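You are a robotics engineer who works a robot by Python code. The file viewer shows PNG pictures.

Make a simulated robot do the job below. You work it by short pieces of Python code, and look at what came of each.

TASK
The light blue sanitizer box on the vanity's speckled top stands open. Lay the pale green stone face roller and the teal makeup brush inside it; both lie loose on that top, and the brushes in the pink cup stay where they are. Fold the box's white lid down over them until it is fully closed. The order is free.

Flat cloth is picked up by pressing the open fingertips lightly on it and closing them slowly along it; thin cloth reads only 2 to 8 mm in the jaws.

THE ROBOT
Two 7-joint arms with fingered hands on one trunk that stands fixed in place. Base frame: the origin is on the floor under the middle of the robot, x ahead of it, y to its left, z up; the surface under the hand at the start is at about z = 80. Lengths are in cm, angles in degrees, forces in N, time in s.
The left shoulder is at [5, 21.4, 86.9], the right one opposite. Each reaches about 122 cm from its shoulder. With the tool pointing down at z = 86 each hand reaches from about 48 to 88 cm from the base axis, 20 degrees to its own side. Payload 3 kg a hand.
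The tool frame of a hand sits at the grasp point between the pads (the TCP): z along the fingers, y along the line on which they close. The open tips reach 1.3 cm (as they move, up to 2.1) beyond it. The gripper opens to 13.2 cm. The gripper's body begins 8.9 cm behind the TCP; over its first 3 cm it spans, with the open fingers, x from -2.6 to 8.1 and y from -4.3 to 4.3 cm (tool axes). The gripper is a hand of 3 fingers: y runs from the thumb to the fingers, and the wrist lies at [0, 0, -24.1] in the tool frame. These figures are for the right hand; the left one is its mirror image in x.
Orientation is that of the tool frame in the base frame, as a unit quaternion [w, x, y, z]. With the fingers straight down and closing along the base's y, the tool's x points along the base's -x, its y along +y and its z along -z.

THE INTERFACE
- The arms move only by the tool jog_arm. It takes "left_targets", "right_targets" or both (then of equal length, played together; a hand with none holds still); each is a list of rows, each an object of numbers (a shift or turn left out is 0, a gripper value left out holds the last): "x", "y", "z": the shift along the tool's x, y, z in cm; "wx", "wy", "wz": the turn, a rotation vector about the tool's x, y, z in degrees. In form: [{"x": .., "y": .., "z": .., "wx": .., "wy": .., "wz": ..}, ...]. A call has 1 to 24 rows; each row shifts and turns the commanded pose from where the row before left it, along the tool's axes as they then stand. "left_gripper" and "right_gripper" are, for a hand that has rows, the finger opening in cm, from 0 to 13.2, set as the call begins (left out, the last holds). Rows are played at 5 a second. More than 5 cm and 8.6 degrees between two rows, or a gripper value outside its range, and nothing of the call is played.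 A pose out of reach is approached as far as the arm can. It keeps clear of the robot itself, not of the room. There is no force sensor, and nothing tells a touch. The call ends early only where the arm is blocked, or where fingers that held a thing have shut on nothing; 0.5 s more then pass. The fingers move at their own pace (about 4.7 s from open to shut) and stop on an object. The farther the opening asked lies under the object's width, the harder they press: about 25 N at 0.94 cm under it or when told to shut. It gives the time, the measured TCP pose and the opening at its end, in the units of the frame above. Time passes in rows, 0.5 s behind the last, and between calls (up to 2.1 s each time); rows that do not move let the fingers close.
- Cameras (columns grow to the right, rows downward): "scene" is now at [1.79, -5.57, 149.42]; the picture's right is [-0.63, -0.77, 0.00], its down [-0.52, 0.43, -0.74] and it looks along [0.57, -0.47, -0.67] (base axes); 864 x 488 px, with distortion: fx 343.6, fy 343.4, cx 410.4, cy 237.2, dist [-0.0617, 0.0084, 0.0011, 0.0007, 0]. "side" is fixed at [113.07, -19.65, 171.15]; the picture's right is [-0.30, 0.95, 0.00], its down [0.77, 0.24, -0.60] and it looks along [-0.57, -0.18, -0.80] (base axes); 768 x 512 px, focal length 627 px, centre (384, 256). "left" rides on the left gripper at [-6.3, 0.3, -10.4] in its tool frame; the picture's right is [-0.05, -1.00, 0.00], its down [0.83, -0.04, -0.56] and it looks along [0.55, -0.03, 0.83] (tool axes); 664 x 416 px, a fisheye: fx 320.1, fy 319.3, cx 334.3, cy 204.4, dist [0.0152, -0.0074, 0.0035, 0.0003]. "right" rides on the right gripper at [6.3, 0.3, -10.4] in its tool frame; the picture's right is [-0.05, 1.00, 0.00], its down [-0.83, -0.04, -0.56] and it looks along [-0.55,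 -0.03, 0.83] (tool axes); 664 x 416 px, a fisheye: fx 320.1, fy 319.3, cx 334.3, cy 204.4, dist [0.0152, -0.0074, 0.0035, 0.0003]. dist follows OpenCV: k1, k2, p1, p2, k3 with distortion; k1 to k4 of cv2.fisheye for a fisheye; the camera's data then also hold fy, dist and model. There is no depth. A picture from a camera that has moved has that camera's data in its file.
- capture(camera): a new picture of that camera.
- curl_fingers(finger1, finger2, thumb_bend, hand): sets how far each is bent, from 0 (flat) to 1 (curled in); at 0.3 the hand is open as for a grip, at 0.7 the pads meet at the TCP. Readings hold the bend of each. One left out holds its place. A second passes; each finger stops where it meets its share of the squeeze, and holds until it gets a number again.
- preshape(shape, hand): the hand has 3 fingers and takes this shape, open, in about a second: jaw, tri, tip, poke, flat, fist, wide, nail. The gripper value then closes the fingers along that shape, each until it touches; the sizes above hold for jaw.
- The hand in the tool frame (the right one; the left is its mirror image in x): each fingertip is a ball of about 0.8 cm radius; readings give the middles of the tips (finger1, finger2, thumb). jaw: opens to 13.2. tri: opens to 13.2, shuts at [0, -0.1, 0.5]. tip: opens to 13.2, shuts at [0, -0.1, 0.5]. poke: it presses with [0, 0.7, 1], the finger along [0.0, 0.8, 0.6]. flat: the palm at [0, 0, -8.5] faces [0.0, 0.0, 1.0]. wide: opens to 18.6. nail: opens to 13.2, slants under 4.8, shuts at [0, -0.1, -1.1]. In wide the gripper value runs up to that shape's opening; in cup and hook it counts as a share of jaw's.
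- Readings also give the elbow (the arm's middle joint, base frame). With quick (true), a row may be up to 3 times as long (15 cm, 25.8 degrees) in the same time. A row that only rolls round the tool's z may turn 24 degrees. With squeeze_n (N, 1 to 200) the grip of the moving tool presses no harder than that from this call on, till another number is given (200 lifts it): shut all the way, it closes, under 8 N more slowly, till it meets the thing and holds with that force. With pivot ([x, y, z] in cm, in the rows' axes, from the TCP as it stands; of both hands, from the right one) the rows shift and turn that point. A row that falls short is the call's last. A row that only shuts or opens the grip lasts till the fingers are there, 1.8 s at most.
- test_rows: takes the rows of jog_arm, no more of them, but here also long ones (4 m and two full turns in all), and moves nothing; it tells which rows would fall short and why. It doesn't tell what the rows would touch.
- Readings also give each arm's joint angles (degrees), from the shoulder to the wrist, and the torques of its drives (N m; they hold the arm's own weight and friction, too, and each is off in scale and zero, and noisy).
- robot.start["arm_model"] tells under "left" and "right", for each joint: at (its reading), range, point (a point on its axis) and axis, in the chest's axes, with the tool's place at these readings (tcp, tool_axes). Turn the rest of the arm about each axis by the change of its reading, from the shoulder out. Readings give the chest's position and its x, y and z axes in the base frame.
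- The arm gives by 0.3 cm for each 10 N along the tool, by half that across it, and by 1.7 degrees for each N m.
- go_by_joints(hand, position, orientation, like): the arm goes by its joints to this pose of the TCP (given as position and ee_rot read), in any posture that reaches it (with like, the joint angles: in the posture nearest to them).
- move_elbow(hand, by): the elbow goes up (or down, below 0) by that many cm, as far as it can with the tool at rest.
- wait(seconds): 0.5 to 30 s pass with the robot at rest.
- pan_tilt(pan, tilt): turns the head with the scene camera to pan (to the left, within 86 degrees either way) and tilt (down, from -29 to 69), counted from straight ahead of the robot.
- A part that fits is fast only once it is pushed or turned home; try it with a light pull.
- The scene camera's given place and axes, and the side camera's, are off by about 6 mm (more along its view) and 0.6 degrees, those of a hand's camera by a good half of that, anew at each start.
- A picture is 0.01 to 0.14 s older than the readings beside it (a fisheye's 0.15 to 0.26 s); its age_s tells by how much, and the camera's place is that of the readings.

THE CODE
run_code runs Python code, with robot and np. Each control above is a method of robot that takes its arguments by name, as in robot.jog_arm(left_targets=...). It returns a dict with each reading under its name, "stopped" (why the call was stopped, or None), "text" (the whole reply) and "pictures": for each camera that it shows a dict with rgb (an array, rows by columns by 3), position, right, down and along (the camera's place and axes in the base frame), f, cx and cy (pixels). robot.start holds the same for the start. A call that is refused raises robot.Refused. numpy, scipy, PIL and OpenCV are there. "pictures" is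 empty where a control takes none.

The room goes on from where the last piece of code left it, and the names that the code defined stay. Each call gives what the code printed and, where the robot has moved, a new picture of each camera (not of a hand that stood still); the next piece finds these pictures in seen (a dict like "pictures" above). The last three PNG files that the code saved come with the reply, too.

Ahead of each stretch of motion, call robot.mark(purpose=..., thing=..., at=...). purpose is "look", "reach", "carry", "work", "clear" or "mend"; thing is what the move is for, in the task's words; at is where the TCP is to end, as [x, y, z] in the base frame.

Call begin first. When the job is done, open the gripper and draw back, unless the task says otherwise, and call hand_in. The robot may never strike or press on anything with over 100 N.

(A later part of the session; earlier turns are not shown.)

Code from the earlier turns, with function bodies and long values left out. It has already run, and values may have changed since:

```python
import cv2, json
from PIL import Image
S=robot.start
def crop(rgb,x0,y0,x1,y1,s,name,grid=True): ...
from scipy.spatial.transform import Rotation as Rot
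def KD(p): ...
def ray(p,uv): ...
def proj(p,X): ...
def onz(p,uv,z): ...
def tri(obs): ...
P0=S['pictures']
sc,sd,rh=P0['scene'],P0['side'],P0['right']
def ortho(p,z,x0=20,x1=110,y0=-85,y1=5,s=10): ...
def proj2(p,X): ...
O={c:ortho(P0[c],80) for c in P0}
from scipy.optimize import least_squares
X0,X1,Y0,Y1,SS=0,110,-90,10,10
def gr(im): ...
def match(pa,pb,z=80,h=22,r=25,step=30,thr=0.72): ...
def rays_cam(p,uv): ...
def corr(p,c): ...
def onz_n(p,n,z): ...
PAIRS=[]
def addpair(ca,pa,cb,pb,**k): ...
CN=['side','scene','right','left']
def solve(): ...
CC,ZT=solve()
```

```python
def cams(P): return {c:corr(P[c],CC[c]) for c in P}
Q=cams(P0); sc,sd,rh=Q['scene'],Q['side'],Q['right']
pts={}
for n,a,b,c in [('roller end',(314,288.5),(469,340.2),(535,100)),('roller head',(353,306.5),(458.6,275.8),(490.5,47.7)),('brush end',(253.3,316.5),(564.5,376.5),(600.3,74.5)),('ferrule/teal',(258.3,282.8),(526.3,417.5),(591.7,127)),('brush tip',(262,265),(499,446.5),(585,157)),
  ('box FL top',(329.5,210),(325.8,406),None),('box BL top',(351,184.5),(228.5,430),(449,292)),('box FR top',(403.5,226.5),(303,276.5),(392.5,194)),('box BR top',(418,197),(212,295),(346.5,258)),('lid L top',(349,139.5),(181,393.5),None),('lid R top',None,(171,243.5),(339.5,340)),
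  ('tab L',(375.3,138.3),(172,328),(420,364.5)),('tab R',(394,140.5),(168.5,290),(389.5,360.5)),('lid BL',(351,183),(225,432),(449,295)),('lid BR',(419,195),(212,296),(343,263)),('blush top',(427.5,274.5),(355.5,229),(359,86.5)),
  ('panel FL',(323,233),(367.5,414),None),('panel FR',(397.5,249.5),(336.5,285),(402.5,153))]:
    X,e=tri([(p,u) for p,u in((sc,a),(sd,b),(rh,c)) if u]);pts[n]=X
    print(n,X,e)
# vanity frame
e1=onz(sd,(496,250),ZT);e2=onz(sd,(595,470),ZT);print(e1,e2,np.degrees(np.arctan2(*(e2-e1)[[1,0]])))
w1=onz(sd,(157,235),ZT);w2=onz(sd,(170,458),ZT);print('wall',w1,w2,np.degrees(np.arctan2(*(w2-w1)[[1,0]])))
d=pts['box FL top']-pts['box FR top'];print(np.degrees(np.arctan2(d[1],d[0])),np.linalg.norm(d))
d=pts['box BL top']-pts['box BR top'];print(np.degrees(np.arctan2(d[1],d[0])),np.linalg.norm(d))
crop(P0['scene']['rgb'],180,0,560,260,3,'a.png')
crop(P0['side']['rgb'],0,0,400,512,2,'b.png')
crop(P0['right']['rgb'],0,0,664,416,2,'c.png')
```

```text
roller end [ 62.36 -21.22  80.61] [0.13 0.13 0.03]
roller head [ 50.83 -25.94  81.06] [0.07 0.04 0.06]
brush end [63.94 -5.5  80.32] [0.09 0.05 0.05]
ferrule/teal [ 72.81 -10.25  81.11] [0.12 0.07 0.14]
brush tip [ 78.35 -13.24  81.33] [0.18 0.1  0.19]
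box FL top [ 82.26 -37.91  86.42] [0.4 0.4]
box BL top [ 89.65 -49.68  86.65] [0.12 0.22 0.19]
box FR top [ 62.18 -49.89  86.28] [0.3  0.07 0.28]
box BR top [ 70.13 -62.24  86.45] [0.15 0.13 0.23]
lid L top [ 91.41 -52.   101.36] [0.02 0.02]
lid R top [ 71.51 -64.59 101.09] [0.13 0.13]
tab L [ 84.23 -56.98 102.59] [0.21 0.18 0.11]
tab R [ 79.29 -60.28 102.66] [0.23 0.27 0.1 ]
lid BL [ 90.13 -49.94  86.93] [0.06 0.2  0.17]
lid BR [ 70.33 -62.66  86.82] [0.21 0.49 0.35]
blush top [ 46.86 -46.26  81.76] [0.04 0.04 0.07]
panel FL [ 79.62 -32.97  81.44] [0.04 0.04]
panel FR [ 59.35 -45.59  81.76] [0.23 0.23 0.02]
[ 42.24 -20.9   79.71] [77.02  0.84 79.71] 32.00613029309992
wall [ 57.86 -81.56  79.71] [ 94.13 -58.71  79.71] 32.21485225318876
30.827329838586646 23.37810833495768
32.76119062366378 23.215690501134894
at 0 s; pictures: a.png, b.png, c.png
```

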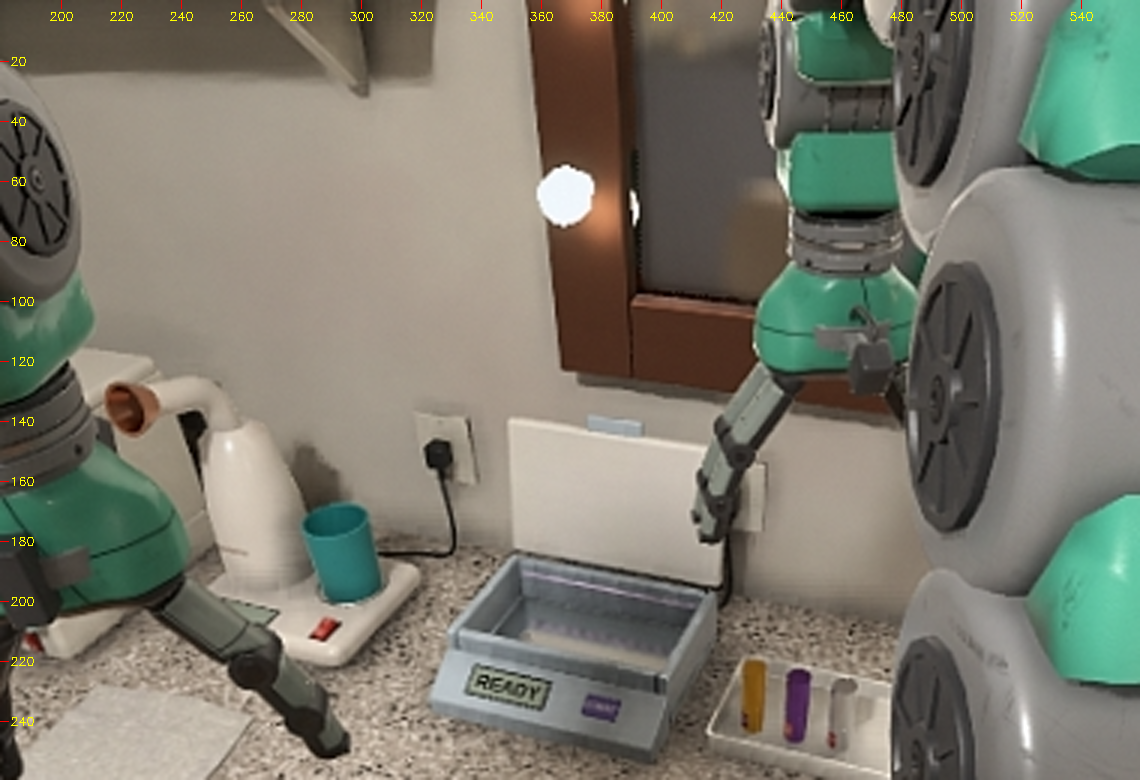

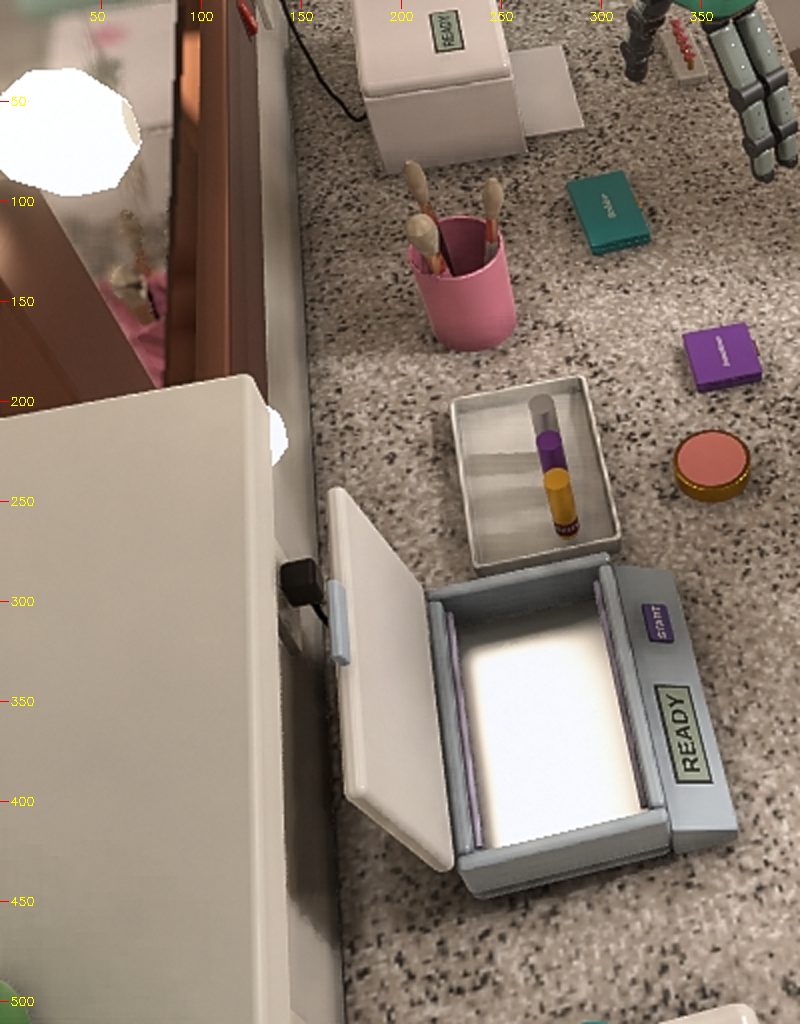

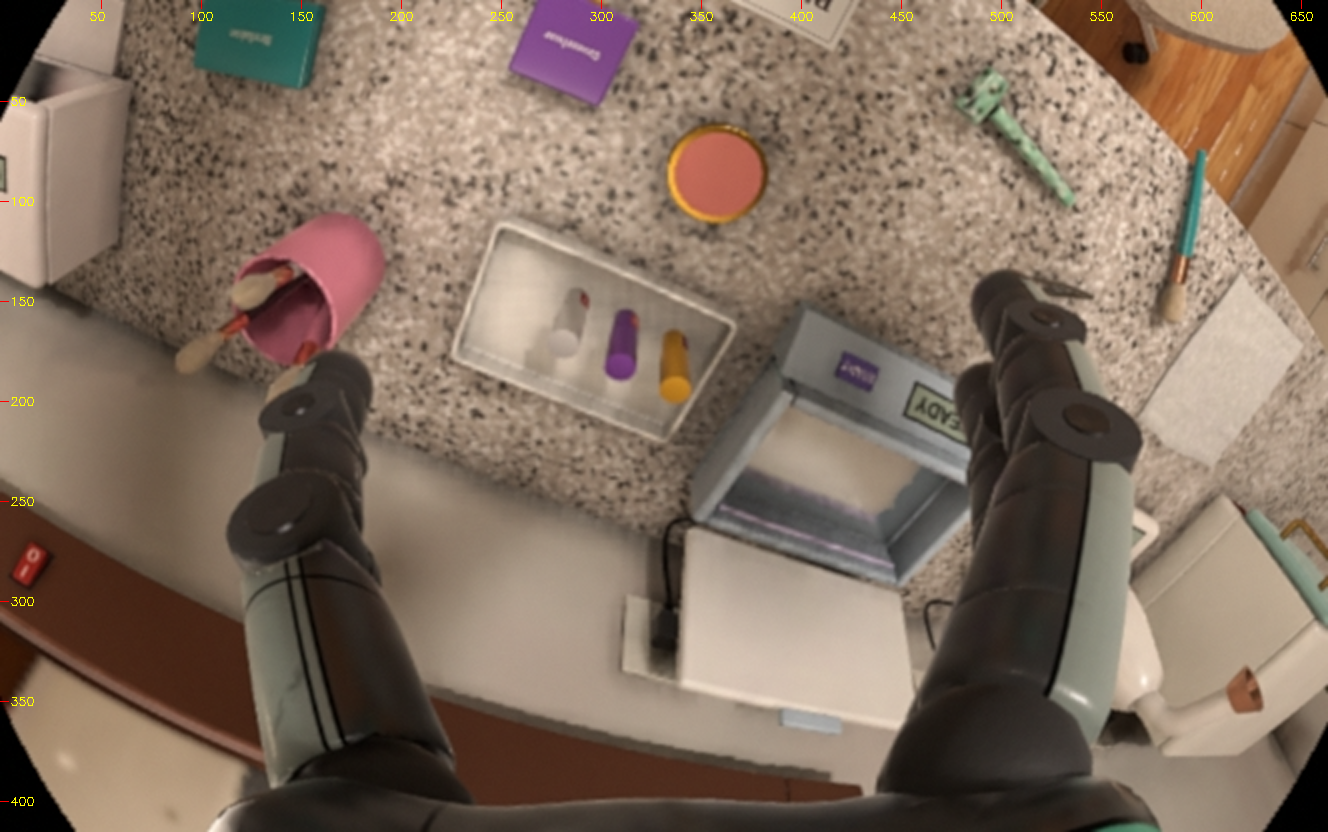

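```python
ang=np.radians(32.1);U=np.array([np.cos(ang),np.sin(ang),0]);V=np.array([np.sin(ang),-np.cos(ang),0]);Z=np.array([0,0,1.])
BC=np.mean([pts['box %s top'%k] for k in('FL','BL','FR','BR')],0);BC[2]=0;print(BC)
def tov(X): X=np.array(X)-BC;return np.stack([X@U,X@V,X@Z],-1)
def frv(u,v,z): return BC+u*U+v*V+z*Z
for n,X in pts.items(): print(n,tov(X))
print('wall',tov(w1),tov(w2),'edge',tov(e1),'shoulders',tov([5,-21.4,86.9]),tov([5,21.4,86.9]))
def onv(p,uv,v):
    o,d=ray(p,uv);return tov(o+d*(v-(o-BC)@V)/(d@V))
X,e=tri([(sc,(368,64.5)),(sd,(123,218))]);print('bulb',tov(X),e)
X,e=tri([(sc,(366,123)),(rh,(430,393))]);print('mirror corner',tov(X),e)
X,e=tri([(sd,(150,290)),(rh,(332,315))]);print('plug',tov(X),e)
X,e=tri([(sc,(434.5,154)),(rh,(310.5,334))]);print('socket corner',tov(X),e)
print('bracket low',onv(sc,(300,31),16.5))
for z in(130,135,140,145,150): print('shelf corner',tov(onz(sd,(124,188),z)))
for nm,uv in dict(inFL=(324,403),inFR=(299.5,283),inBL=(236,425),inBR=(221,301),oFL=(333,408),oBL=(228,432),oFR=(304,276),oBR=(212,295)).items(): print(nm,tov(onz(sd,uv,86.45)))
X,e=tri([(sd,(224.5,306)),(rh,(359,252.5)),(sc,(411,201.5))]);print('lamp R',tov(X),e)
X,e=tri([(rh,(446,282)),(sc,(354,190.5))]);print('lamp L',tov(X),e)
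X,e=tri([(rh,(443,272)),(sc,(353,198.5))]);print('floor BL',tov(X),e)
print(onv(sc,(353,198.5),6.1),onv(rh,(443,272),6.1))
crop(P0['side']['rgb'],150,230,240,340,9,'a.png')
crop(P0['side']['rgb'],150,350,260,460,9,'b.png')
crop(P0['scene']['rgb'],315,130,435,260,8,'c.png')
```

```text
[ 76.05 -49.93   0.  ]
roller end [  3.65 -31.59  80.61]
roller head [ -8.62 -33.73  81.06]
brush end [ 13.34 -44.07  80.32]
ferrule/teal [ 18.33 -35.34  81.11]
brush tip [ 21.44 -29.86  81.33]
box FL top [11.64 -6.89 86.42]
box BL top [11.65  7.01 86.65]
box FR top [-11.73  -7.41  86.28]
box BR top [-11.56   7.28  86.45]
lid L top [ 11.91   9.91 101.36]
lid R top [-11.64  10.01 101.09]
tab L [  3.18  10.32 102.59]
tab R [ -2.76  10.49 102.66]
lid BL [11.91  7.49 86.93]
lid BR [-11.62   7.74  86.82]
blush top [-22.78 -18.62  81.76]
panel FL [ 12.03 -12.47  81.44]
panel FR [-11.84 -12.55  81.76]
wall [-32.22  17.13  79.71] [10.64 17.04 79.71] edge [-13.21 -42.56  79.71] shoulders [-45.03 -61.93  86.9 ] [-22.29 -98.18  86.9 ]
bulb [  3.12   9.29 123.89] [0.19 0.19]
mirror corner [  7.55  13.92 105.71] [0.11 0.11]
plug [-10.43  15.29  92.74] [0.02 0.02]
socket corner [-14.02  15.74  97.6 ] [0.07 0.07]
bracket low [ 27.15  16.5  129.8 ]
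shelf corner [  5.53   7.1  130.  ]
shelf corner [ 10.64   5.52 135.  ]
shelf corner [ 15.75   3.95 140.  ]
shelf corner [ 20.86   2.38 145.  ]
shelf corner [ 25.96   0.8  150.  ]
inFL [10.84 -6.44 86.45]
inFR [-10.42  -6.59  86.45]
inBL [10.96  6.14 86.45]
inBR [-10.14   6.12  86.45]
oFL [11.9  -7.54 86.45]
oBL [11.7   7.33 86.45]
oFR [-11.59  -7.55  86.45]
oBR [-11.65   7.4   86.45]
lamp R [-9.75  5.8  85.41] [0.02 0.1  0.1 ]
lamp L [10.    5.47 85.58] [0.07 0.07]
floor BL [11.42  6.47 81.37] [0.09 0.09]
[11.24  6.1  81.75] [10.91  6.1  81.79]
at 0 s; pictures: a.png, b.png, c.png
```

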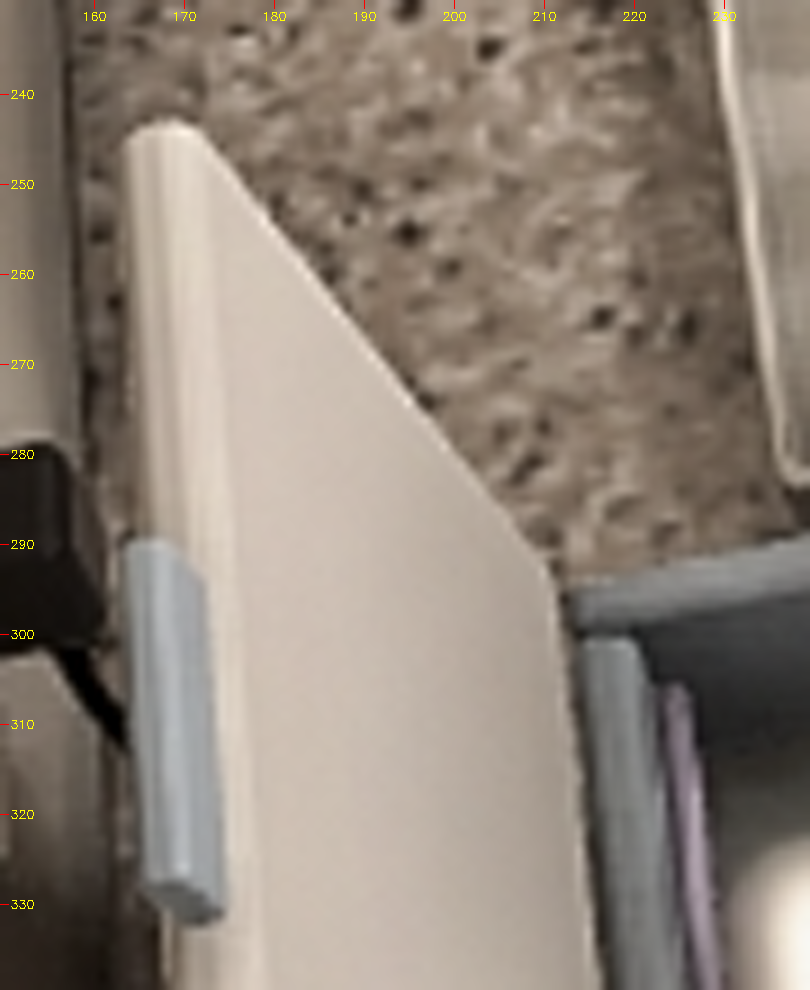

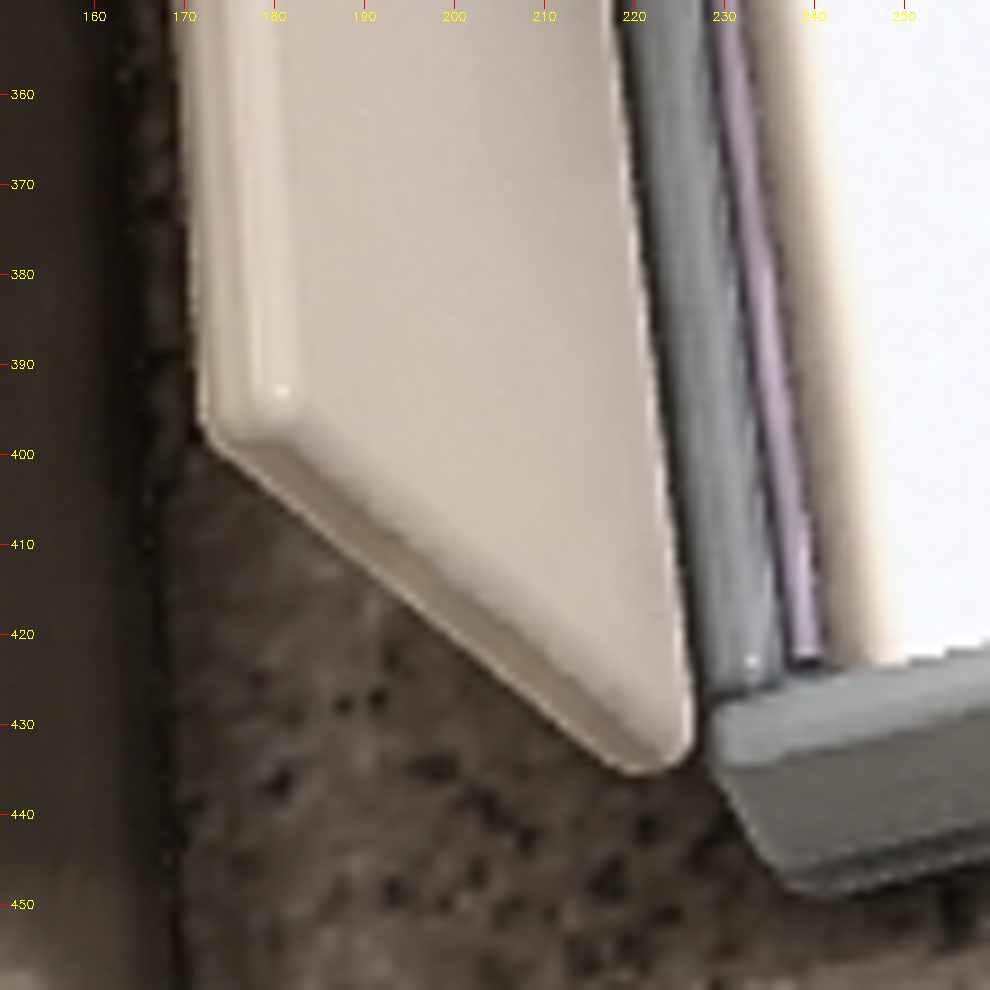

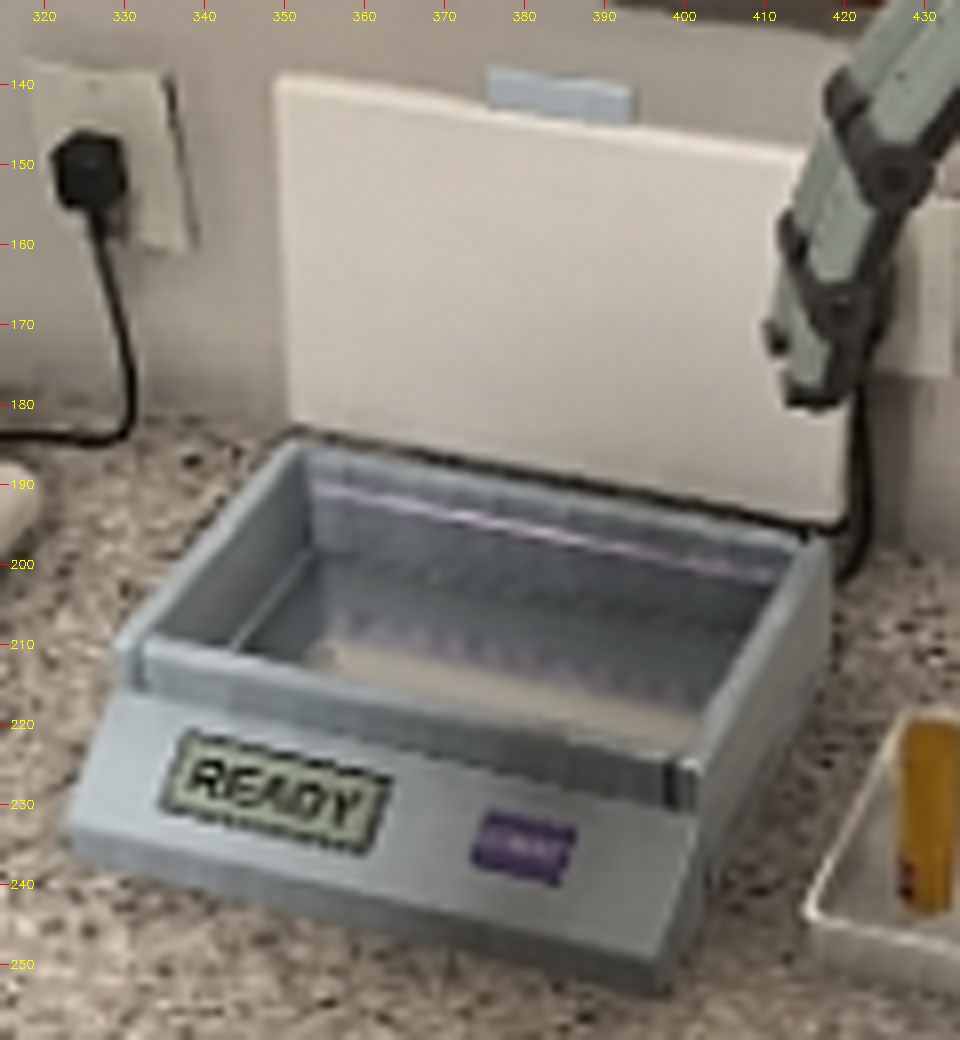

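```python
from scipy.spatial.transform import Slerp
from scipy.interpolate import PchipInterpolator, CubicSpline
def q2R(q): return Rot.from_quat([q[1],q[2],q[3],q[0]])
def down(xdeg):
    a=np.radians(xdeg);x=np.array([np.cos(a),np.sin(a),0]);z=-Z
    return Rot.from_matrix(np.c_[x,np.cross(z,x),z])
CMD={h:(np.array(S[h+'_position']),q2R(S[h+'_ee_rot'])) for h in('left','right')}
LAST=S
def torows(p0,R0,poses):
    rows=[]
    for p,R in poses:
        d=R0.inv().apply(p-p0);w=np.degrees((R0.inv()*R).as_rotvec())
        rows.append(dict(zip(['x','y','z','wx','wy','wz'],[round(float(t),4) for t in np.r_[d,w]])));p0,R0=p,R
    return rows
def test(poses,h='right'):
    r=robot.test_rows(**{h+'_targets':torows(*CMD[h],poses)});print(r['text']);return r
AM=S['arm_model'];CH=np.array([0,0,95.4])
def fk(q,h='right'):
    m=AM[h];R=np.eye(3);t=np.zeros(3);P=[]
    for i in range(7):
        p=np.array(m['point'][i]);P.append(R@p+t+CH)
        Ri=Rot.from_rotvec(np.array(m['axis'][i])*np.radians(q[i]-m['at'][i])).as_matrix()
        t=R@(p-Ri@p)+t;R=R@Ri
    return R@m['tcp']+t+CH,R@np.array(m['tool_axes']).T,np.array(P)
def ik(p,R,q0,h='right'):
    lo,hi=np.array(AM[h]['range']).T
    def f(q):
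        a,b,_=fk(q,h);return np.r_[a-p,np.degrees(Rot.from_matrix(b.T@R.as_matrix()).as_rotvec())*.5,0.002*(q-q0),0.02*q[2]]
    o=least_squares(f,np.clip(q0,lo+.1,hi-.1),bounds=(lo,hi));return o.x,np.linalg.norm(o.fun[:6])
def tiltU(deg): # wrist leans to the front of the box
    return Rot.from_rotvec(-U*np.radians(deg))
RB=down(212.1)
print(tiltU(30).apply(-Z)@V)
ra=pts['roller end']-pts['roller head'];ra/=np.linalg.norm(ra);rg=pts['roller head']+4.2*ra
RR=down(180+np.degrees(np.arctan2(ra[1],ra[0])))
ba=pts['brush tip']-pts['brush end'];ba/=np.linalg.norm(ba);bg=pts['brush end']+8.7*ba
RBr=down(180+np.degrees(np.arctan2(ba[1],ba[0])))
q=np.array(AM['right']['at'])
plan=[('roller',rg+[0,0,.8],RR),('box hi',frv(-2,1.8,91),tiltU(5)*RB),('box',frv(-2,1.8,83.5),tiltU(5)*RB),('brush',bg+[0,0,.8],RBr),('box2',frv(.5,-1.8,83.5),RB),
('lid100',frv(0,10,102),tiltU(35)*RB),('lid60',frv(0,0,100),tiltU(35)*RB),('lid10',frv(0,-8,90),tiltU(45)*RB)]
for n,p,R in plan:
    q,e=ik(p,R,q);print(n,p,q,round(e,2),'wrist',tov(fk(q)[2][5]),'elbow',fk(q)[2][3])
_=test([(p,R) for n,p,R in plan])
```

```text
0.5
roller [ 54.71 -24.35  81.71] [   3.44   14.8    -0.11   21.55    0.22   16.48 -115.64] 0.0 wrist [ -4.49 -33.01 105.85] elbow [ 43.61 -23.69 129.59]
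box hi [ 75.32 -52.52  91.  ] [  22.81   22.63   -0.23   -1.39   -2.88   35.94 -145.73] 4.48 wrist [ -5.36  -5.08 114.55] elbow [ 44.83 -38.01 113.  ]
box [ 75.32 -52.52  83.5 ] [  22.78   24.63   -0.2    -1.39   -2.84   33.99 -145.45] 4.44 wrist [ -5.34  -5.03 107.42] elbow [ 44.85 -38.02 108.6 ]
brush [71.59 -9.61 81.65] [-10.08  21.8   -0.01   5.12   0.02  31.38 -51.68] 0.0 wrist [ 17.64 -36.52 105.79] elbow [ 47.37 -13.93 114.84]
box2 [ 75.52 -48.14  83.5 ] [  20.46   24.56    0.16   -1.4    -0.09   35.34 -142.9 ] 4.62 wrist [ -3.14  -6.61 107.66] elbow [ 45.39 -36.69 108.75]
lid100 [ 81.37 -58.4  102.  ] [  20.83   20.99   -2.46   -1.05  -19.85   29.61 -144.33] 3.98 wrist [ -3.27  -7.5  120.38] elbow [ 45.64 -34.66 116.56]
lid60 [ 76.05 -49.93 100.  ] [  10.88   16.88   -0.18    7.45  -25.57   25.24 -131.56] 0.0 wrist [  0.   -13.84 119.78] elbow [ 44.81 -28.96 125.38]
lid10 [ 71.8  -43.15  90.  ] [ -0.92  17.06  -0.82  17.92 -55.54  15.57 -83.56] 0.0 wrist [  0.   -25.07 107.07] elbow [ 45.64 -20.11 125.01]
right hand would fall short: row 4 (row 4: the arm would meet the other arm; short by 5.2 cm and 8.0 degrees; another posture of the arm reaches the last pose)
right fingertips at the last pose, as now bent (base frame): [[68.3, -39.7, 84.4], [70.3, -38.4, 84.4], [74.9, -47.9, 95.0]]
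at 0 s; pictures: scene, side
```

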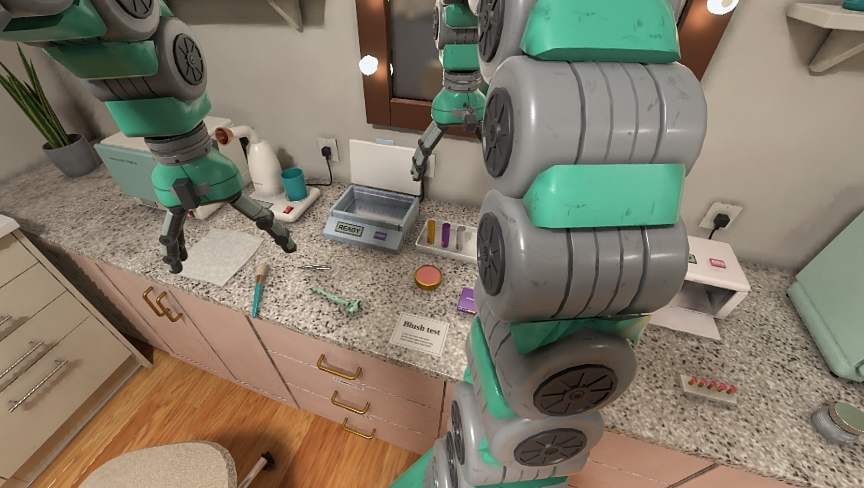

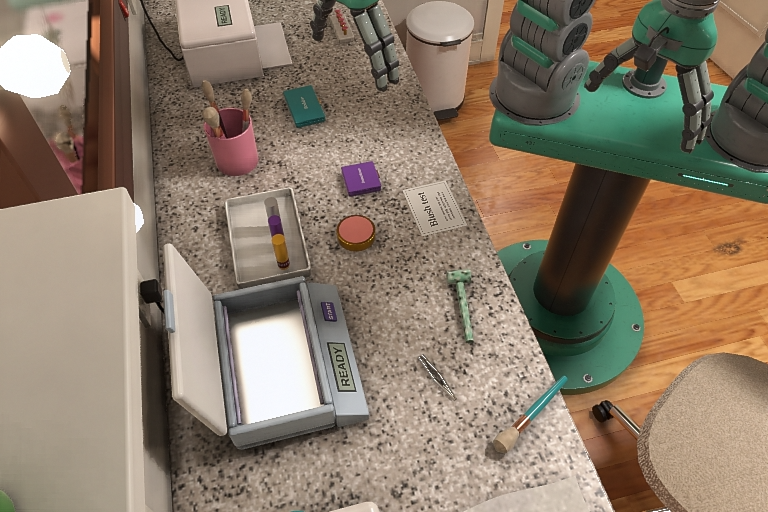

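```python
for n,p,R in plan+[('far1',frv(-2,4,83.5),RB),('far2',frv(2,6,83.5),RB),('far3',frv(0,2,92),RB),('far4',frv(0,12,104),tiltU(25)*RB)]:
    print(n);r=test([(p,R)])
print({k:v for k,v in r.items() if k!='pictures'})
```

```text
roller
every row is in reach
right fingertips at the last pose, as now bent (base frame): [[50.9, -18.0, 81.2], [53.1, -17.0, 81.2], [57.6, -31.3, 81.3]]
box hi
every row is in reach
right fingertips at the last pose, as now bent (base frame): [[70.5, -47.0, 89.8], [72.5, -45.7, 89.8], [79.4, -58.9, 91.2]]
box
every row is in reach
right fingertips at the last pose, as now bent (base frame): [[70.5, -47.0, 82.3], [72.5, -45.7, 82.3], [79.4, -58.9, 83.7]]
brush
right hand would fall short: row 1 (row 1: the arm would meet the other arm; short by 4.6 cm and 0.0 degrees; no clear posture reaches the last pose from here; it does with the tool turned by [-13.0, 7.0, 0.0] degrees about the base axes)
right fingertips at the last pose, as now bent (base frame): [[74.2, -2.5, 81.1], [76.3, -3.7, 81.1], [68.2, -16.2, 81.2]]
box2
every row is in reach
right fingertips at the last pose, as now bent (base frame): [[70.7, -42.5, 83.0], [72.7, -41.2, 83.0], [79.6, -54.5, 83.1]]
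lid100
every row is in reach
right fingertips at the last pose, as now bent (base frame): [[77.4, -54.2, 97.3], [79.4, -52.9, 97.3], [84.8, -63.8, 105.9]]
lid60
every row is in reach
right fingertips at the last pose, as now bent (base frame): [[72.1, -45.7, 95.3], [74.1, -44.4, 95.3], [79.5, -55.3, 103.9]]
lid10
every row is in reach
right fingertips at the last pose, as now bent (base frame): [[68.3, -39.7, 84.4], [70.3, -38.4, 84.4], [74.9, -47.9, 95.0]]
far1
every row is in reach
right fingertips at the last pose, as now bent (base frame): [[71.6, -48.8, 83.0], [73.7, -47.5, 83.0], [80.5, -60.8, 83.1]]
far2
right hand would fall short: row 1 (row 1: joint 6 at its end (1 is at the shoulder); short by 3.9 cm and 4.0 degrees; no clear posture reaches the last pose from here; it does with the tool turned by [-13.0, -8.0, 0.0] degrees about the base axes)
right fingertips at the last pose, as now bent (base frame): [[76.1, -48.3, 83.0], [78.1, -47.1, 83.0], [85.0, -60.3, 83.1]]
far3
every row is in reach
right fingertips at the last pose, as now bent (base frame): [[72.3, -46.0, 91.5], [74.3, -44.7, 91.5], [81.2, -58.0, 91.6]]
far4
right hand would fall short: row 1 (row 1: the arm can't take that pose from this posture; short by 1.4 cm and 2.0 degrees; no clear posture reaches the last pose from here; it does with the tool turned by [-13.0, -8.0, 0.0] degrees about the base axes)
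right fingertips at the last pose, as now bent (base frame): [[78.0, -55.3, 100.4], [80.1, -54.0, 100.4], [86.2, -66.0, 106.8]]
{'stopped': None, 'text': "right hand would fall short: row 1 (row 1: the arm can't take that pose from this posture; short by 1.4 cm and 2.0 degrees; no clear posture reaches the last pose from here; it does with the tool turned by [-13.0, -8.0, 0.0] degrees about the base axes)\nright fingertips at the last pose, as now bent (base frame): [[78.0, -55.3, 100.4], [80.1, -54.0, 100.4], [86.2, -66.0, 106.8]]", 'right hand would fall short': "row 1 (row 1: the arm can't take that pose from this posture; short by 1.4 cm and 2.0 degrees; no clear posture reaches the last pose from here; it does with the tool turned by [-13.0, -8.0, 0.0] degrees about the base axes)", 'right fingertips at the last pose, as now bent (base frame)': [[78.0, -55.3, 100.4], [80.1, -54.0, 100.4], [86.2, -66.0, 106.8]]}
at 0 s; pictures: scene, side
```

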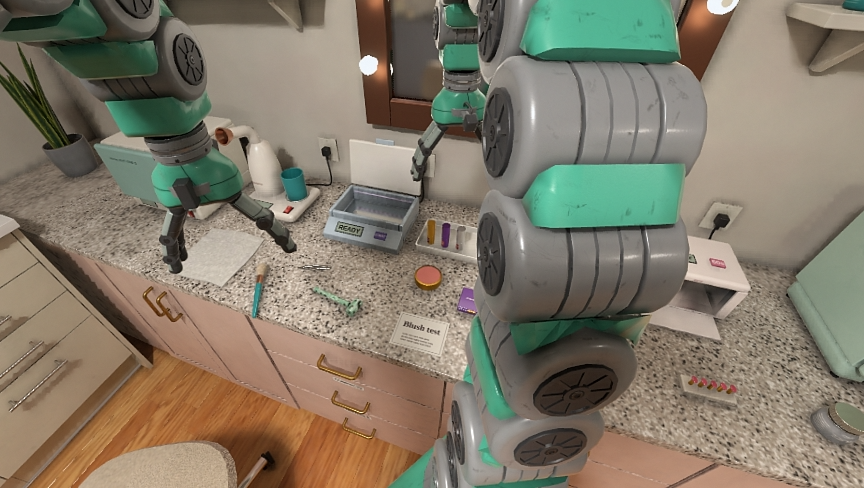

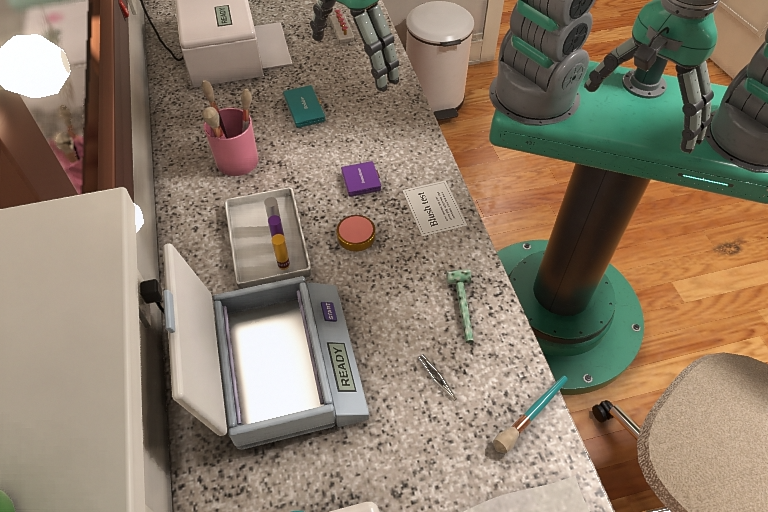

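```python
def ease(n,a=0.25,b=0.25):
    t=np.linspace(0,1,1001);v=np.minimum(1,np.minimum((t+1e-6)/max(a,1e-6),(1-t+1e-6)/max(b,1e-6)))
    s=np.r_[0,np.cumsum((v[1:]+v[:-1])/2)];s/=s[-1]
    return np.interp(np.arange(1,n+1)/n,t,s)
def bez(ctrl,R1,n,h='right',a=0.25,b=0.3,rs=(0,1),start=None):
    p0,R0=start or CMD[h];C=np.array([p0]+list(ctrl),float);t=np.linspace(0,1,600)[:,None,None]
    B=np.repeat(C[None],600,0)
    while B.shape[1]>1: B=(1-t)*B[:,:-1]+t*B[:,1:]
    B=B[:,0];L=np.r_[0,np.cumsum(np.linalg.norm(np.diff(B,axis=0),axis=1))]+np.arange(600)*1e-9;L/=L[-1]
    sl=Slerp([0,1],Rot.concatenate([R0,R1]));out=[]
    for s in ease(n,a,b):
        out.append((np.array([np.interp(s,L,B[:,k]) for k in range(3)]),sl(float(np.clip((s-rs[0])/(rs[1]-rs[0]),0,1)))))
    return out
def steps(poses,h='right'):
    r=np.array([list(x.values()) for x in torows(*CMD[h],poses)])
    return np.linalg.norm(r[:,:3],axis=1).max(),np.linalg.norm(r[:,3:],axis=1).max()
def report(r):
    p=np.array(r['right_position']);R=q2R(r['right_ee_rot'])
    print('stopped',r['stopped'],'t',r['time_s'],'pos',p,'uvz',tov(p),'err',p-CMD['right'][0],np.degrees((R*CMD['right'][1].inv()).as_rotvec()),'w',r['right_width'])
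    print(' tips',r['right_fingertips'],'bend',r['right_bend'],'\n tips uvz',tov(R.apply(r['right_fingertips'])+p).round(2).tolist())
    print(' q',r['right_joint angles'],'tau',r['right_joint torques'])
def go(poses,grip=None,left=None,**k):
    global LAST
    a=dict(right_targets=torows(*CMD['right'],poses),**k)
    if grip is not None:a['right_gripper']=grip
    if left:a['left_targets']=torows(*CMD['left'],left)
    r=robot.jog_arm(**a);LAST=r
    CMD['right']=poses[-1]
    if left:CMD['left']=left[-1]
    if r['stopped']:print(r['text'])
    report(r);return r
hov=np.r_[rg[:2],87.0]
pr=bez([np.r_[rg[:2],103],hov],RR,20,a=0.35,rs=(0,0.9))
SL=np.array([5,21.38,0]);pl=[]
for s in list(ease(11))+[1]*9:
    Rz=Rot.from_rotvec(Z*np.radians(24*s));pl.append((Rz.apply(CMD['left'][0]-SL)+SL,Rz*CMD['left'][1]))
print(steps(pr),steps(pl,'left'))
t=robot.test_rows(right_targets=torows(*CMD['right'],pr),left_targets=torows(*CMD['left'],pl));print(t['text'])
if 'every row' in t['text']:
    robot.mark(purpose='reach',thing='pale green stone face roller',at=[float(rg[0]),float(rg[1]),81.7])
    r=go(pr,3.6,left=pl)
```

```text
(np.float64(3.0477651123405165), np.float64(4.1654)) (np.float64(2.416472159988606), np.float64(2.909105726851467))
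every row is in reach
left fingertips at the last pose, as now bent (base frame): [[53.1, 18.3, 116.7], [50.7, 18.5, 116.7], [50.8, 3.5, 116.8]]
right fingertips at the last pose, as now bent (base frame): [[50.9, -18.0, 86.5], [53.1, -17.1, 86.5], [57.7, -31.3, 86.6]]
stopped None t 4.5 pos [ 54.91 -24.42  87.09] uvz [ -4.36 -32.84  87.09] err [ 0.2  -0.07  0.09] [ 0.25 -0.07 -0.33] w 3.42
 tips [[1.31, 2.5, 0.48], [-1.12, 2.55, 0.52], [-0.01, -2.71, 0.54]] bend [0.59, 0.59, 0.59] 
 tips uvz [[-5.2, -35.54, 86.62], [-2.8, -35.16, 86.58], [-4.83, -30.18, 86.54]]
 q [3.7, 8.4, -0.2, 27.0, 0.8, 15.6, -116.0] tau [-0.23, -14.84, -0.34, -3.68, 0.17, 0.2, 0.12]
at 4 s; pictures: scene, right, left, side
```

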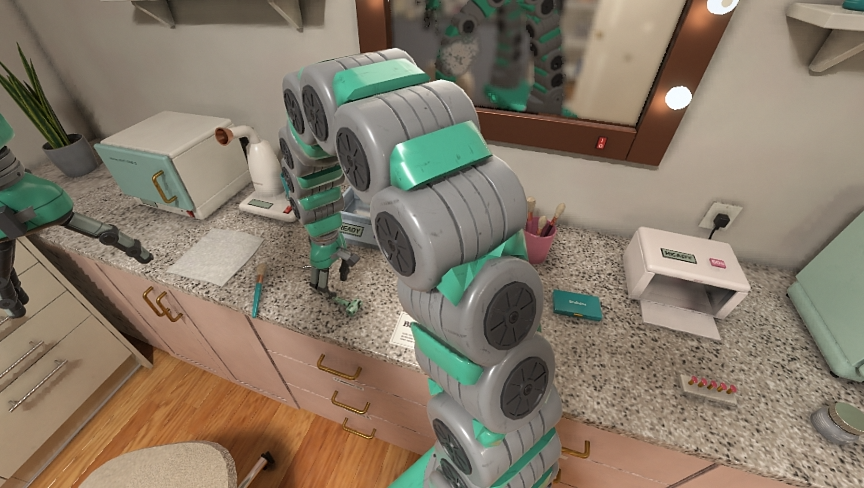

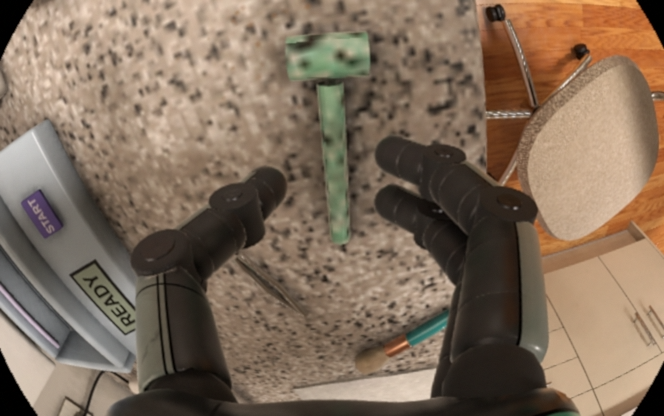

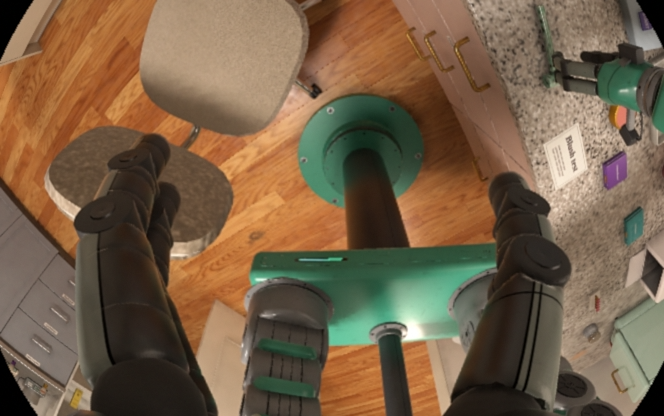

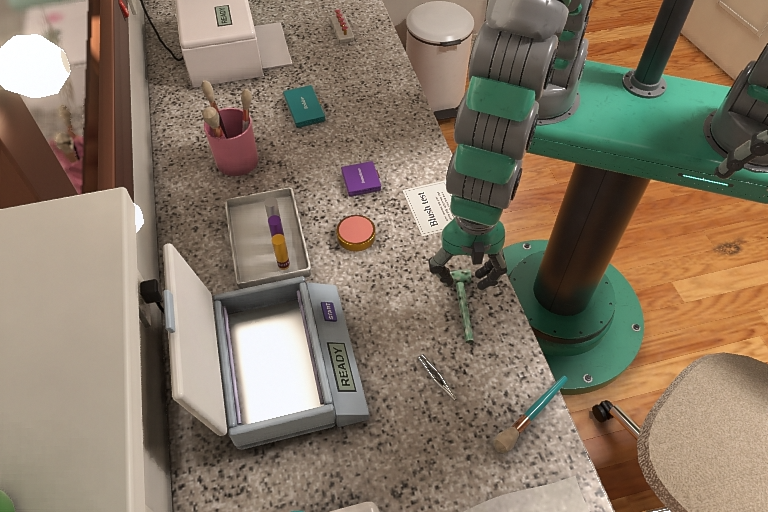

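```python
P1=dict(seen)
c=robot.capture(camera='right');print(c['text']);P1['right']=c['pictures']['right']
print(seen['right']['position'],P1['right']['position'])
addpair('side',P0['side'],'right',P1['right']);addpair('side',P0['side'],'left',P1['left'])
CC,ZT=solve()
Q=cams(P0);sc,sd,rh=Q['scene'],Q['side'],Q['right'];Q1=cams(P1)
crop(P1['right']['rgb'],110,10,560,416,3,'a.png')
crop(P1['side']['rgb'],410,190,530,350,7,'b.png')
```

```text
taken
[ 48.99 -26.47  97.6 ] [ 48.99 -26.47  97.6 ]
side right 47
side left 76
side [ 0.25  0.65 -0.8  -0.35 -0.04 -0.16] [0.13 0.14 0.17 0.04 0.05 0.04]
scene [-0.03  0.38  0.41  0.38 -1.26 -0.12] [0.07 0.16 0.13 0.04 0.06 0.04]
right [ 0.45  0.1  -0.41 -0.3   0.15  0.16] [0.04 0.11 0.16 0.04 0.04 0.04]
left [-0.31 -0.02  0.01 -0.13  0.09  0.03] [0.06 0.11 0.16 0.04 0.04 0.05]
z 79.64301104697354 0.1928375041690379
side scene [ 0.01 -0.  ] 0.01137186707772031
side right [ 0. -0.] 0.01837059893551718
side left [0.03 0.01] 0.02170794548446331
right scene [ 0.01 -0.  ] 0.014373118586792799
left scene [-0.02  0.01] 0.015430710686910487
side right [0.   0.01] 0.022699322289152946
side left [-0.02 -0.02] 0.02926671679136561
at 4 s; pictures: a.png, b.png
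```

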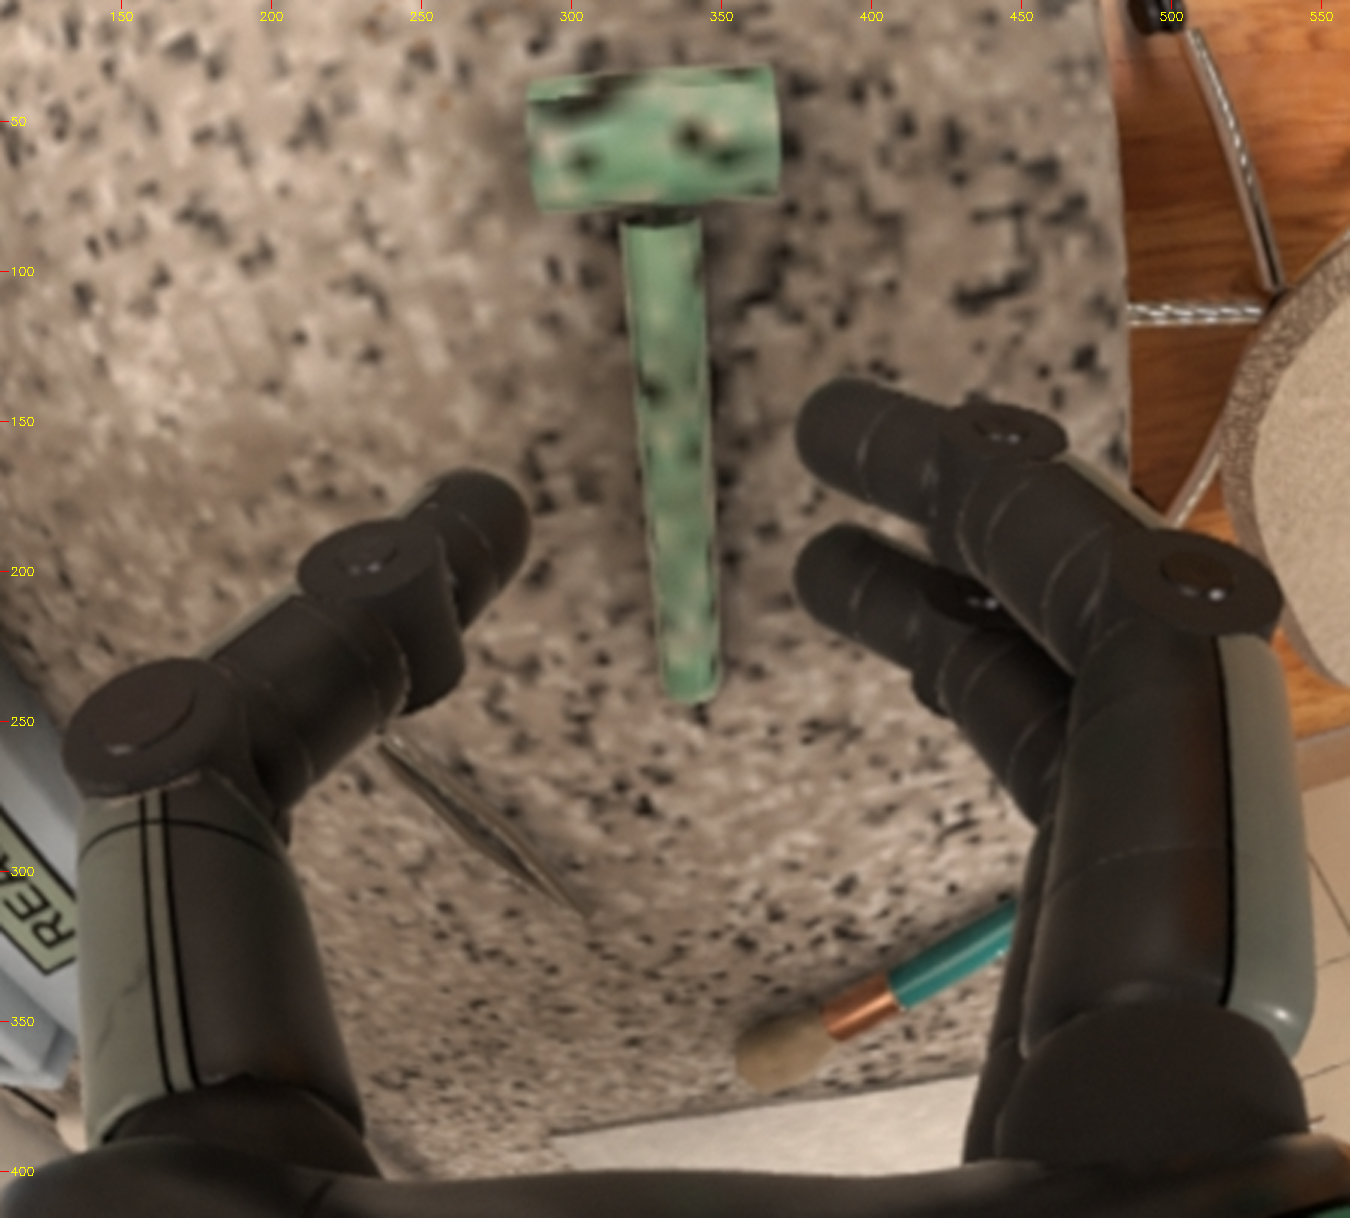

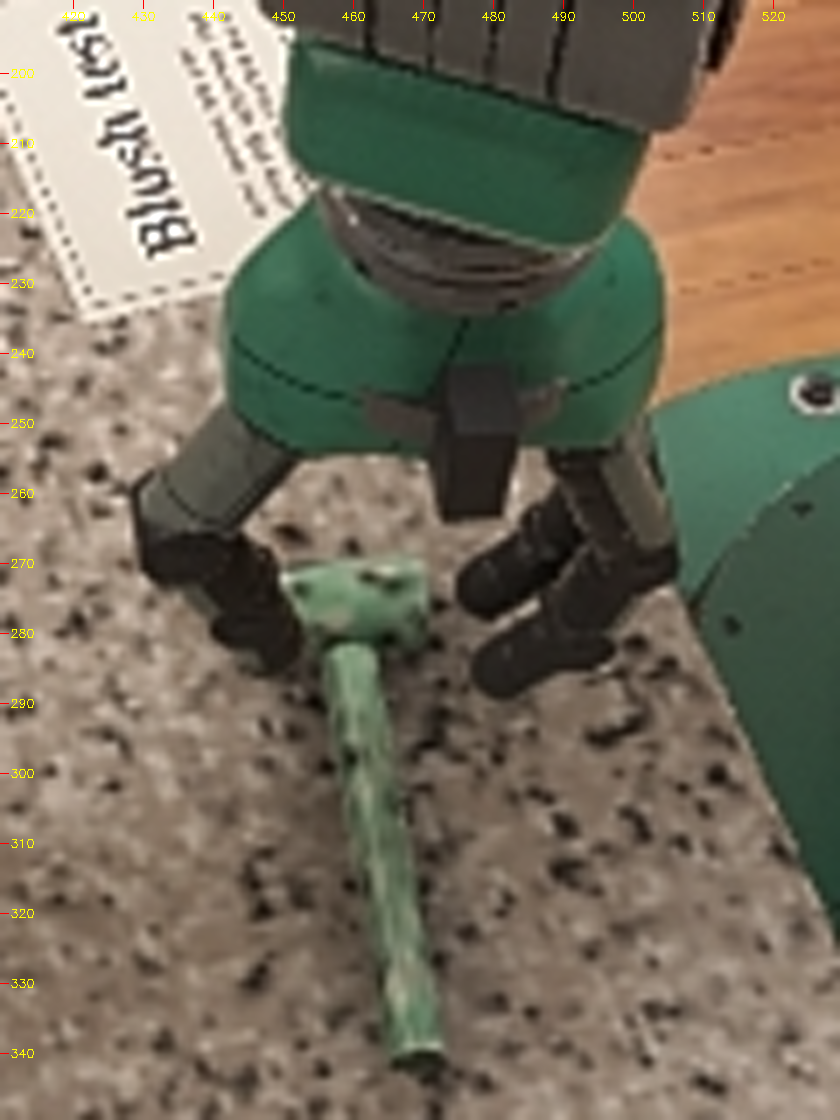

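```python
def pose(r,h='right'): return np.array(r[h+'_position']),q2R(r[h+'_ee_rot'])
def camtool(p,r):
    t,R=pose(r);q=dict(p);q['position']=R.inv().apply(p['position']-t)
    for k in('right','down','along'):q[k]=R.inv().apply(p[k])
    return q
CT=camtool(P1['right'],LAST);print(CT['position'],CT['right'],CT['down'],CT['along'])
TIPX=np.array([[1.22,2.53,.5],[-1.22,2.53,.5],[0,-2.66,.45],[1.22,7.43,.5],[-1.22,7.43,.5]]);TIPUV=np.array([[393.5,154.5],[392,201.5],[267.5,184],[502,151],[492.5,196.5]])
print(proj2(corr(CT,CC['right']),TIPX)-TIPUV)
def solve(verbose=True):
    hp=[]
    for ca,pa,na,cb,pb,nb in PAIRS:
        for c,p in((ca,pa),(cb,pb)):
            if c in('left','right') and id(p) not in hp:hp.append(id(p))
    def get(v,c,p):
        x=v[6*CN.index(c):6*CN.index(c)+6]
        if id(p) in hp: k=25+6*hp.index(id(p));x=x+v[k:k+6]
        return corr(p,x)
    def res(v):
        z=v[24];r=[]
        for ca,pa,na,cb,pb,nb in PAIRS:
            e=(onz_n(get(v,ca,pa),na,z)-onz_n(get(v,cb,pb),nb,z))[:,:2].ravel()
            r.append(e/0.04*min(1,np.sqrt(40/len(na))))
        for i,c in enumerate(CN):
            s=0.5 if c in('side','scene') else 0.27
            r.append(v[6*i:6*i+6]/np.array([s,s,s*1.5,s,s,s]))
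        r.append([(z-80)/1.5])
        r.append((v[25:].reshape(-1,6)/[.08,.08,.08,.15,.15,.15]).ravel())
        r.append((proj2(corr(CT,v[12:18]),TIPX)-TIPUV).ravel()/2)
        return np.concatenate(r)
    v0=np.zeros(25+6*len(hp));v0[24]=80
    o=least_squares(res,v0,loss='soft_l1',f_scale=2);v=o.x
    C={c:v[6*i:6*i+6] for i,c in enumerate(CN)};sdv=np.sqrt(np.diag(np.linalg.inv(o.jac.T@o.jac)))
    for i,c in enumerate(CN): print(c,C[c],sdv[6*i:6*i+6])
    print('z',v[24],sdv[24]);print(v[25:].reshape(-1,6));print((proj2(corr(CT,v[12:18]),TIPX)-TIPUV).ravel())
    return C,v[24],(lambda c,p:get(v,c,p))
CC,ZT,G=solve()
sc,sd,rh=G('scene',P0['scene']),G('side',P0['side']),G('right',P0['right']);r1=G('right',P1['right'])
H,e=tri([(sc,(353,306.5)),(sd,(458.6,275.8)),(rh,(490.5,47.7)),(r1,(327.5,55.5))]);print('head',H,e)
E,e=tri([(sc,(314,288.5)),(sd,(469,340.2)),(rh,(535,100)),(r1,(339.7,238.5))]);print('end',E,e)
N,e=tri([(sd,(459.9,282.3)),(rh,(497,55.5)),(r1,(330,82))]);print('neck',N,e)
print('handle d',np.linalg.norm(onz(r1,(317.5,100),N[2])-onz(r1,(344.5,100),N[2])),np.linalg.norm(onz(r1,(329,230),E[2])-onz(r1,(349.7,230),E[2])),'head',np.linalg.norm(onz(r1,(326,32),H[2])-onz(r1,(329,78),H[2])),np.linalg.norm(onz(r1,(289,79),H[2])-onz(r1,(369,75),H[2])))
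t,R=pose(LAST);print('tool',R.inv().apply(np.array([H,N,E])-t))
ct=corr(CT,CC['right'])
def onx(uv,x): o,d=ray(ct,uv);return o+d*(x-o[0])/d[0]
for n,uv,x in[('f j2',(508,203),2.25),('f j2 out',(537,210),2.25),('f j3',(444,153),2.15),('f j3 out',(465,156),2.15),('t j2',(160,251),1.1),('t j2 out',(130.5,259),1.1),('t j3',(233,196),1.0),('t j3 out',(209,200),1)]: print(n,onx(uv,x))
```

```text
[  6.23   0.34 -10.53] [-0.05  1.    0.  ] [-0.83 -0.04 -0.55] [-0.55 -0.03  0.83]
[[-8.96 -6.54]
 [-8.94 -1.55]
 [-8.88 -1.97]
 [-4.41 -4.54]
 [-5.06 -1.25]]
side [-0.08 -0.05 -0.45 -0.49  0.02  0.12] [0.18 0.15 0.24 0.03 0.08 0.11]
scene [-0.01  0.27  0.53  0.41 -1.01  0.03] [0.13 0.1  0.17 0.03 0.1  0.09]
right [ 0.14 -0.05 -0.6  -0.41 -0.06  0.3 ] [0.05 0.05 0.12 0.11 0.12 0.14]
left [0.15 0.12 0.15 0.09 0.04 0.22] [0.12 0.12 0.13 0.11 0.12 0.14]
z 79.90286568639502 0.15075584258086255
[[ 0.04  0.07 -0.02  0.01  0.    0.07]
 [-0.03 -0.02 -0.02  0.05 -0.02 -0.02]
 [ 0.03 -0.07  0.02 -0.11  0.02  0.03]
 [ 0.04  0.03  0.03 -0.02  0.03  0.09]]
[-1.01 -2.74 -1.53  1.14  0.23  1.28  0.85 -1.06  0.01  1.13]
head [ 50.78 -25.9   81.24] [0.09 0.03 0.05 0.06]
end [ 62.32 -21.22  80.78] [0.15 0.11 0.04 0.07]
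neck [ 52.14 -25.41  81.41] [0.07 0.15 0.11]
handle d 1.4264113668529423 1.4314227741253183 head 2.4471108053048876 4.178533116670755
tool [[ 4.4   0.14  5.83]
 [ 2.96  0.09  5.67]
 [-8.05  0.18  6.33]]
f j2 [ 2.25  4.69 -4.89]
f j2 out [ 2.25  5.4  -5.26]
f j3 [ 2.15  3.89 -1.69]
f j3 out [ 2.15  4.56 -1.95]
t j2 [ 1.1  -4.87 -4.84]
t j2 out [ 1.1  -5.8  -5.21]
t j3 [ 1.   -3.34 -1.88]
t j3 out [ 1.   -4.21 -2.05]
at 4 s; pictures: none, as the robot has not moved
```

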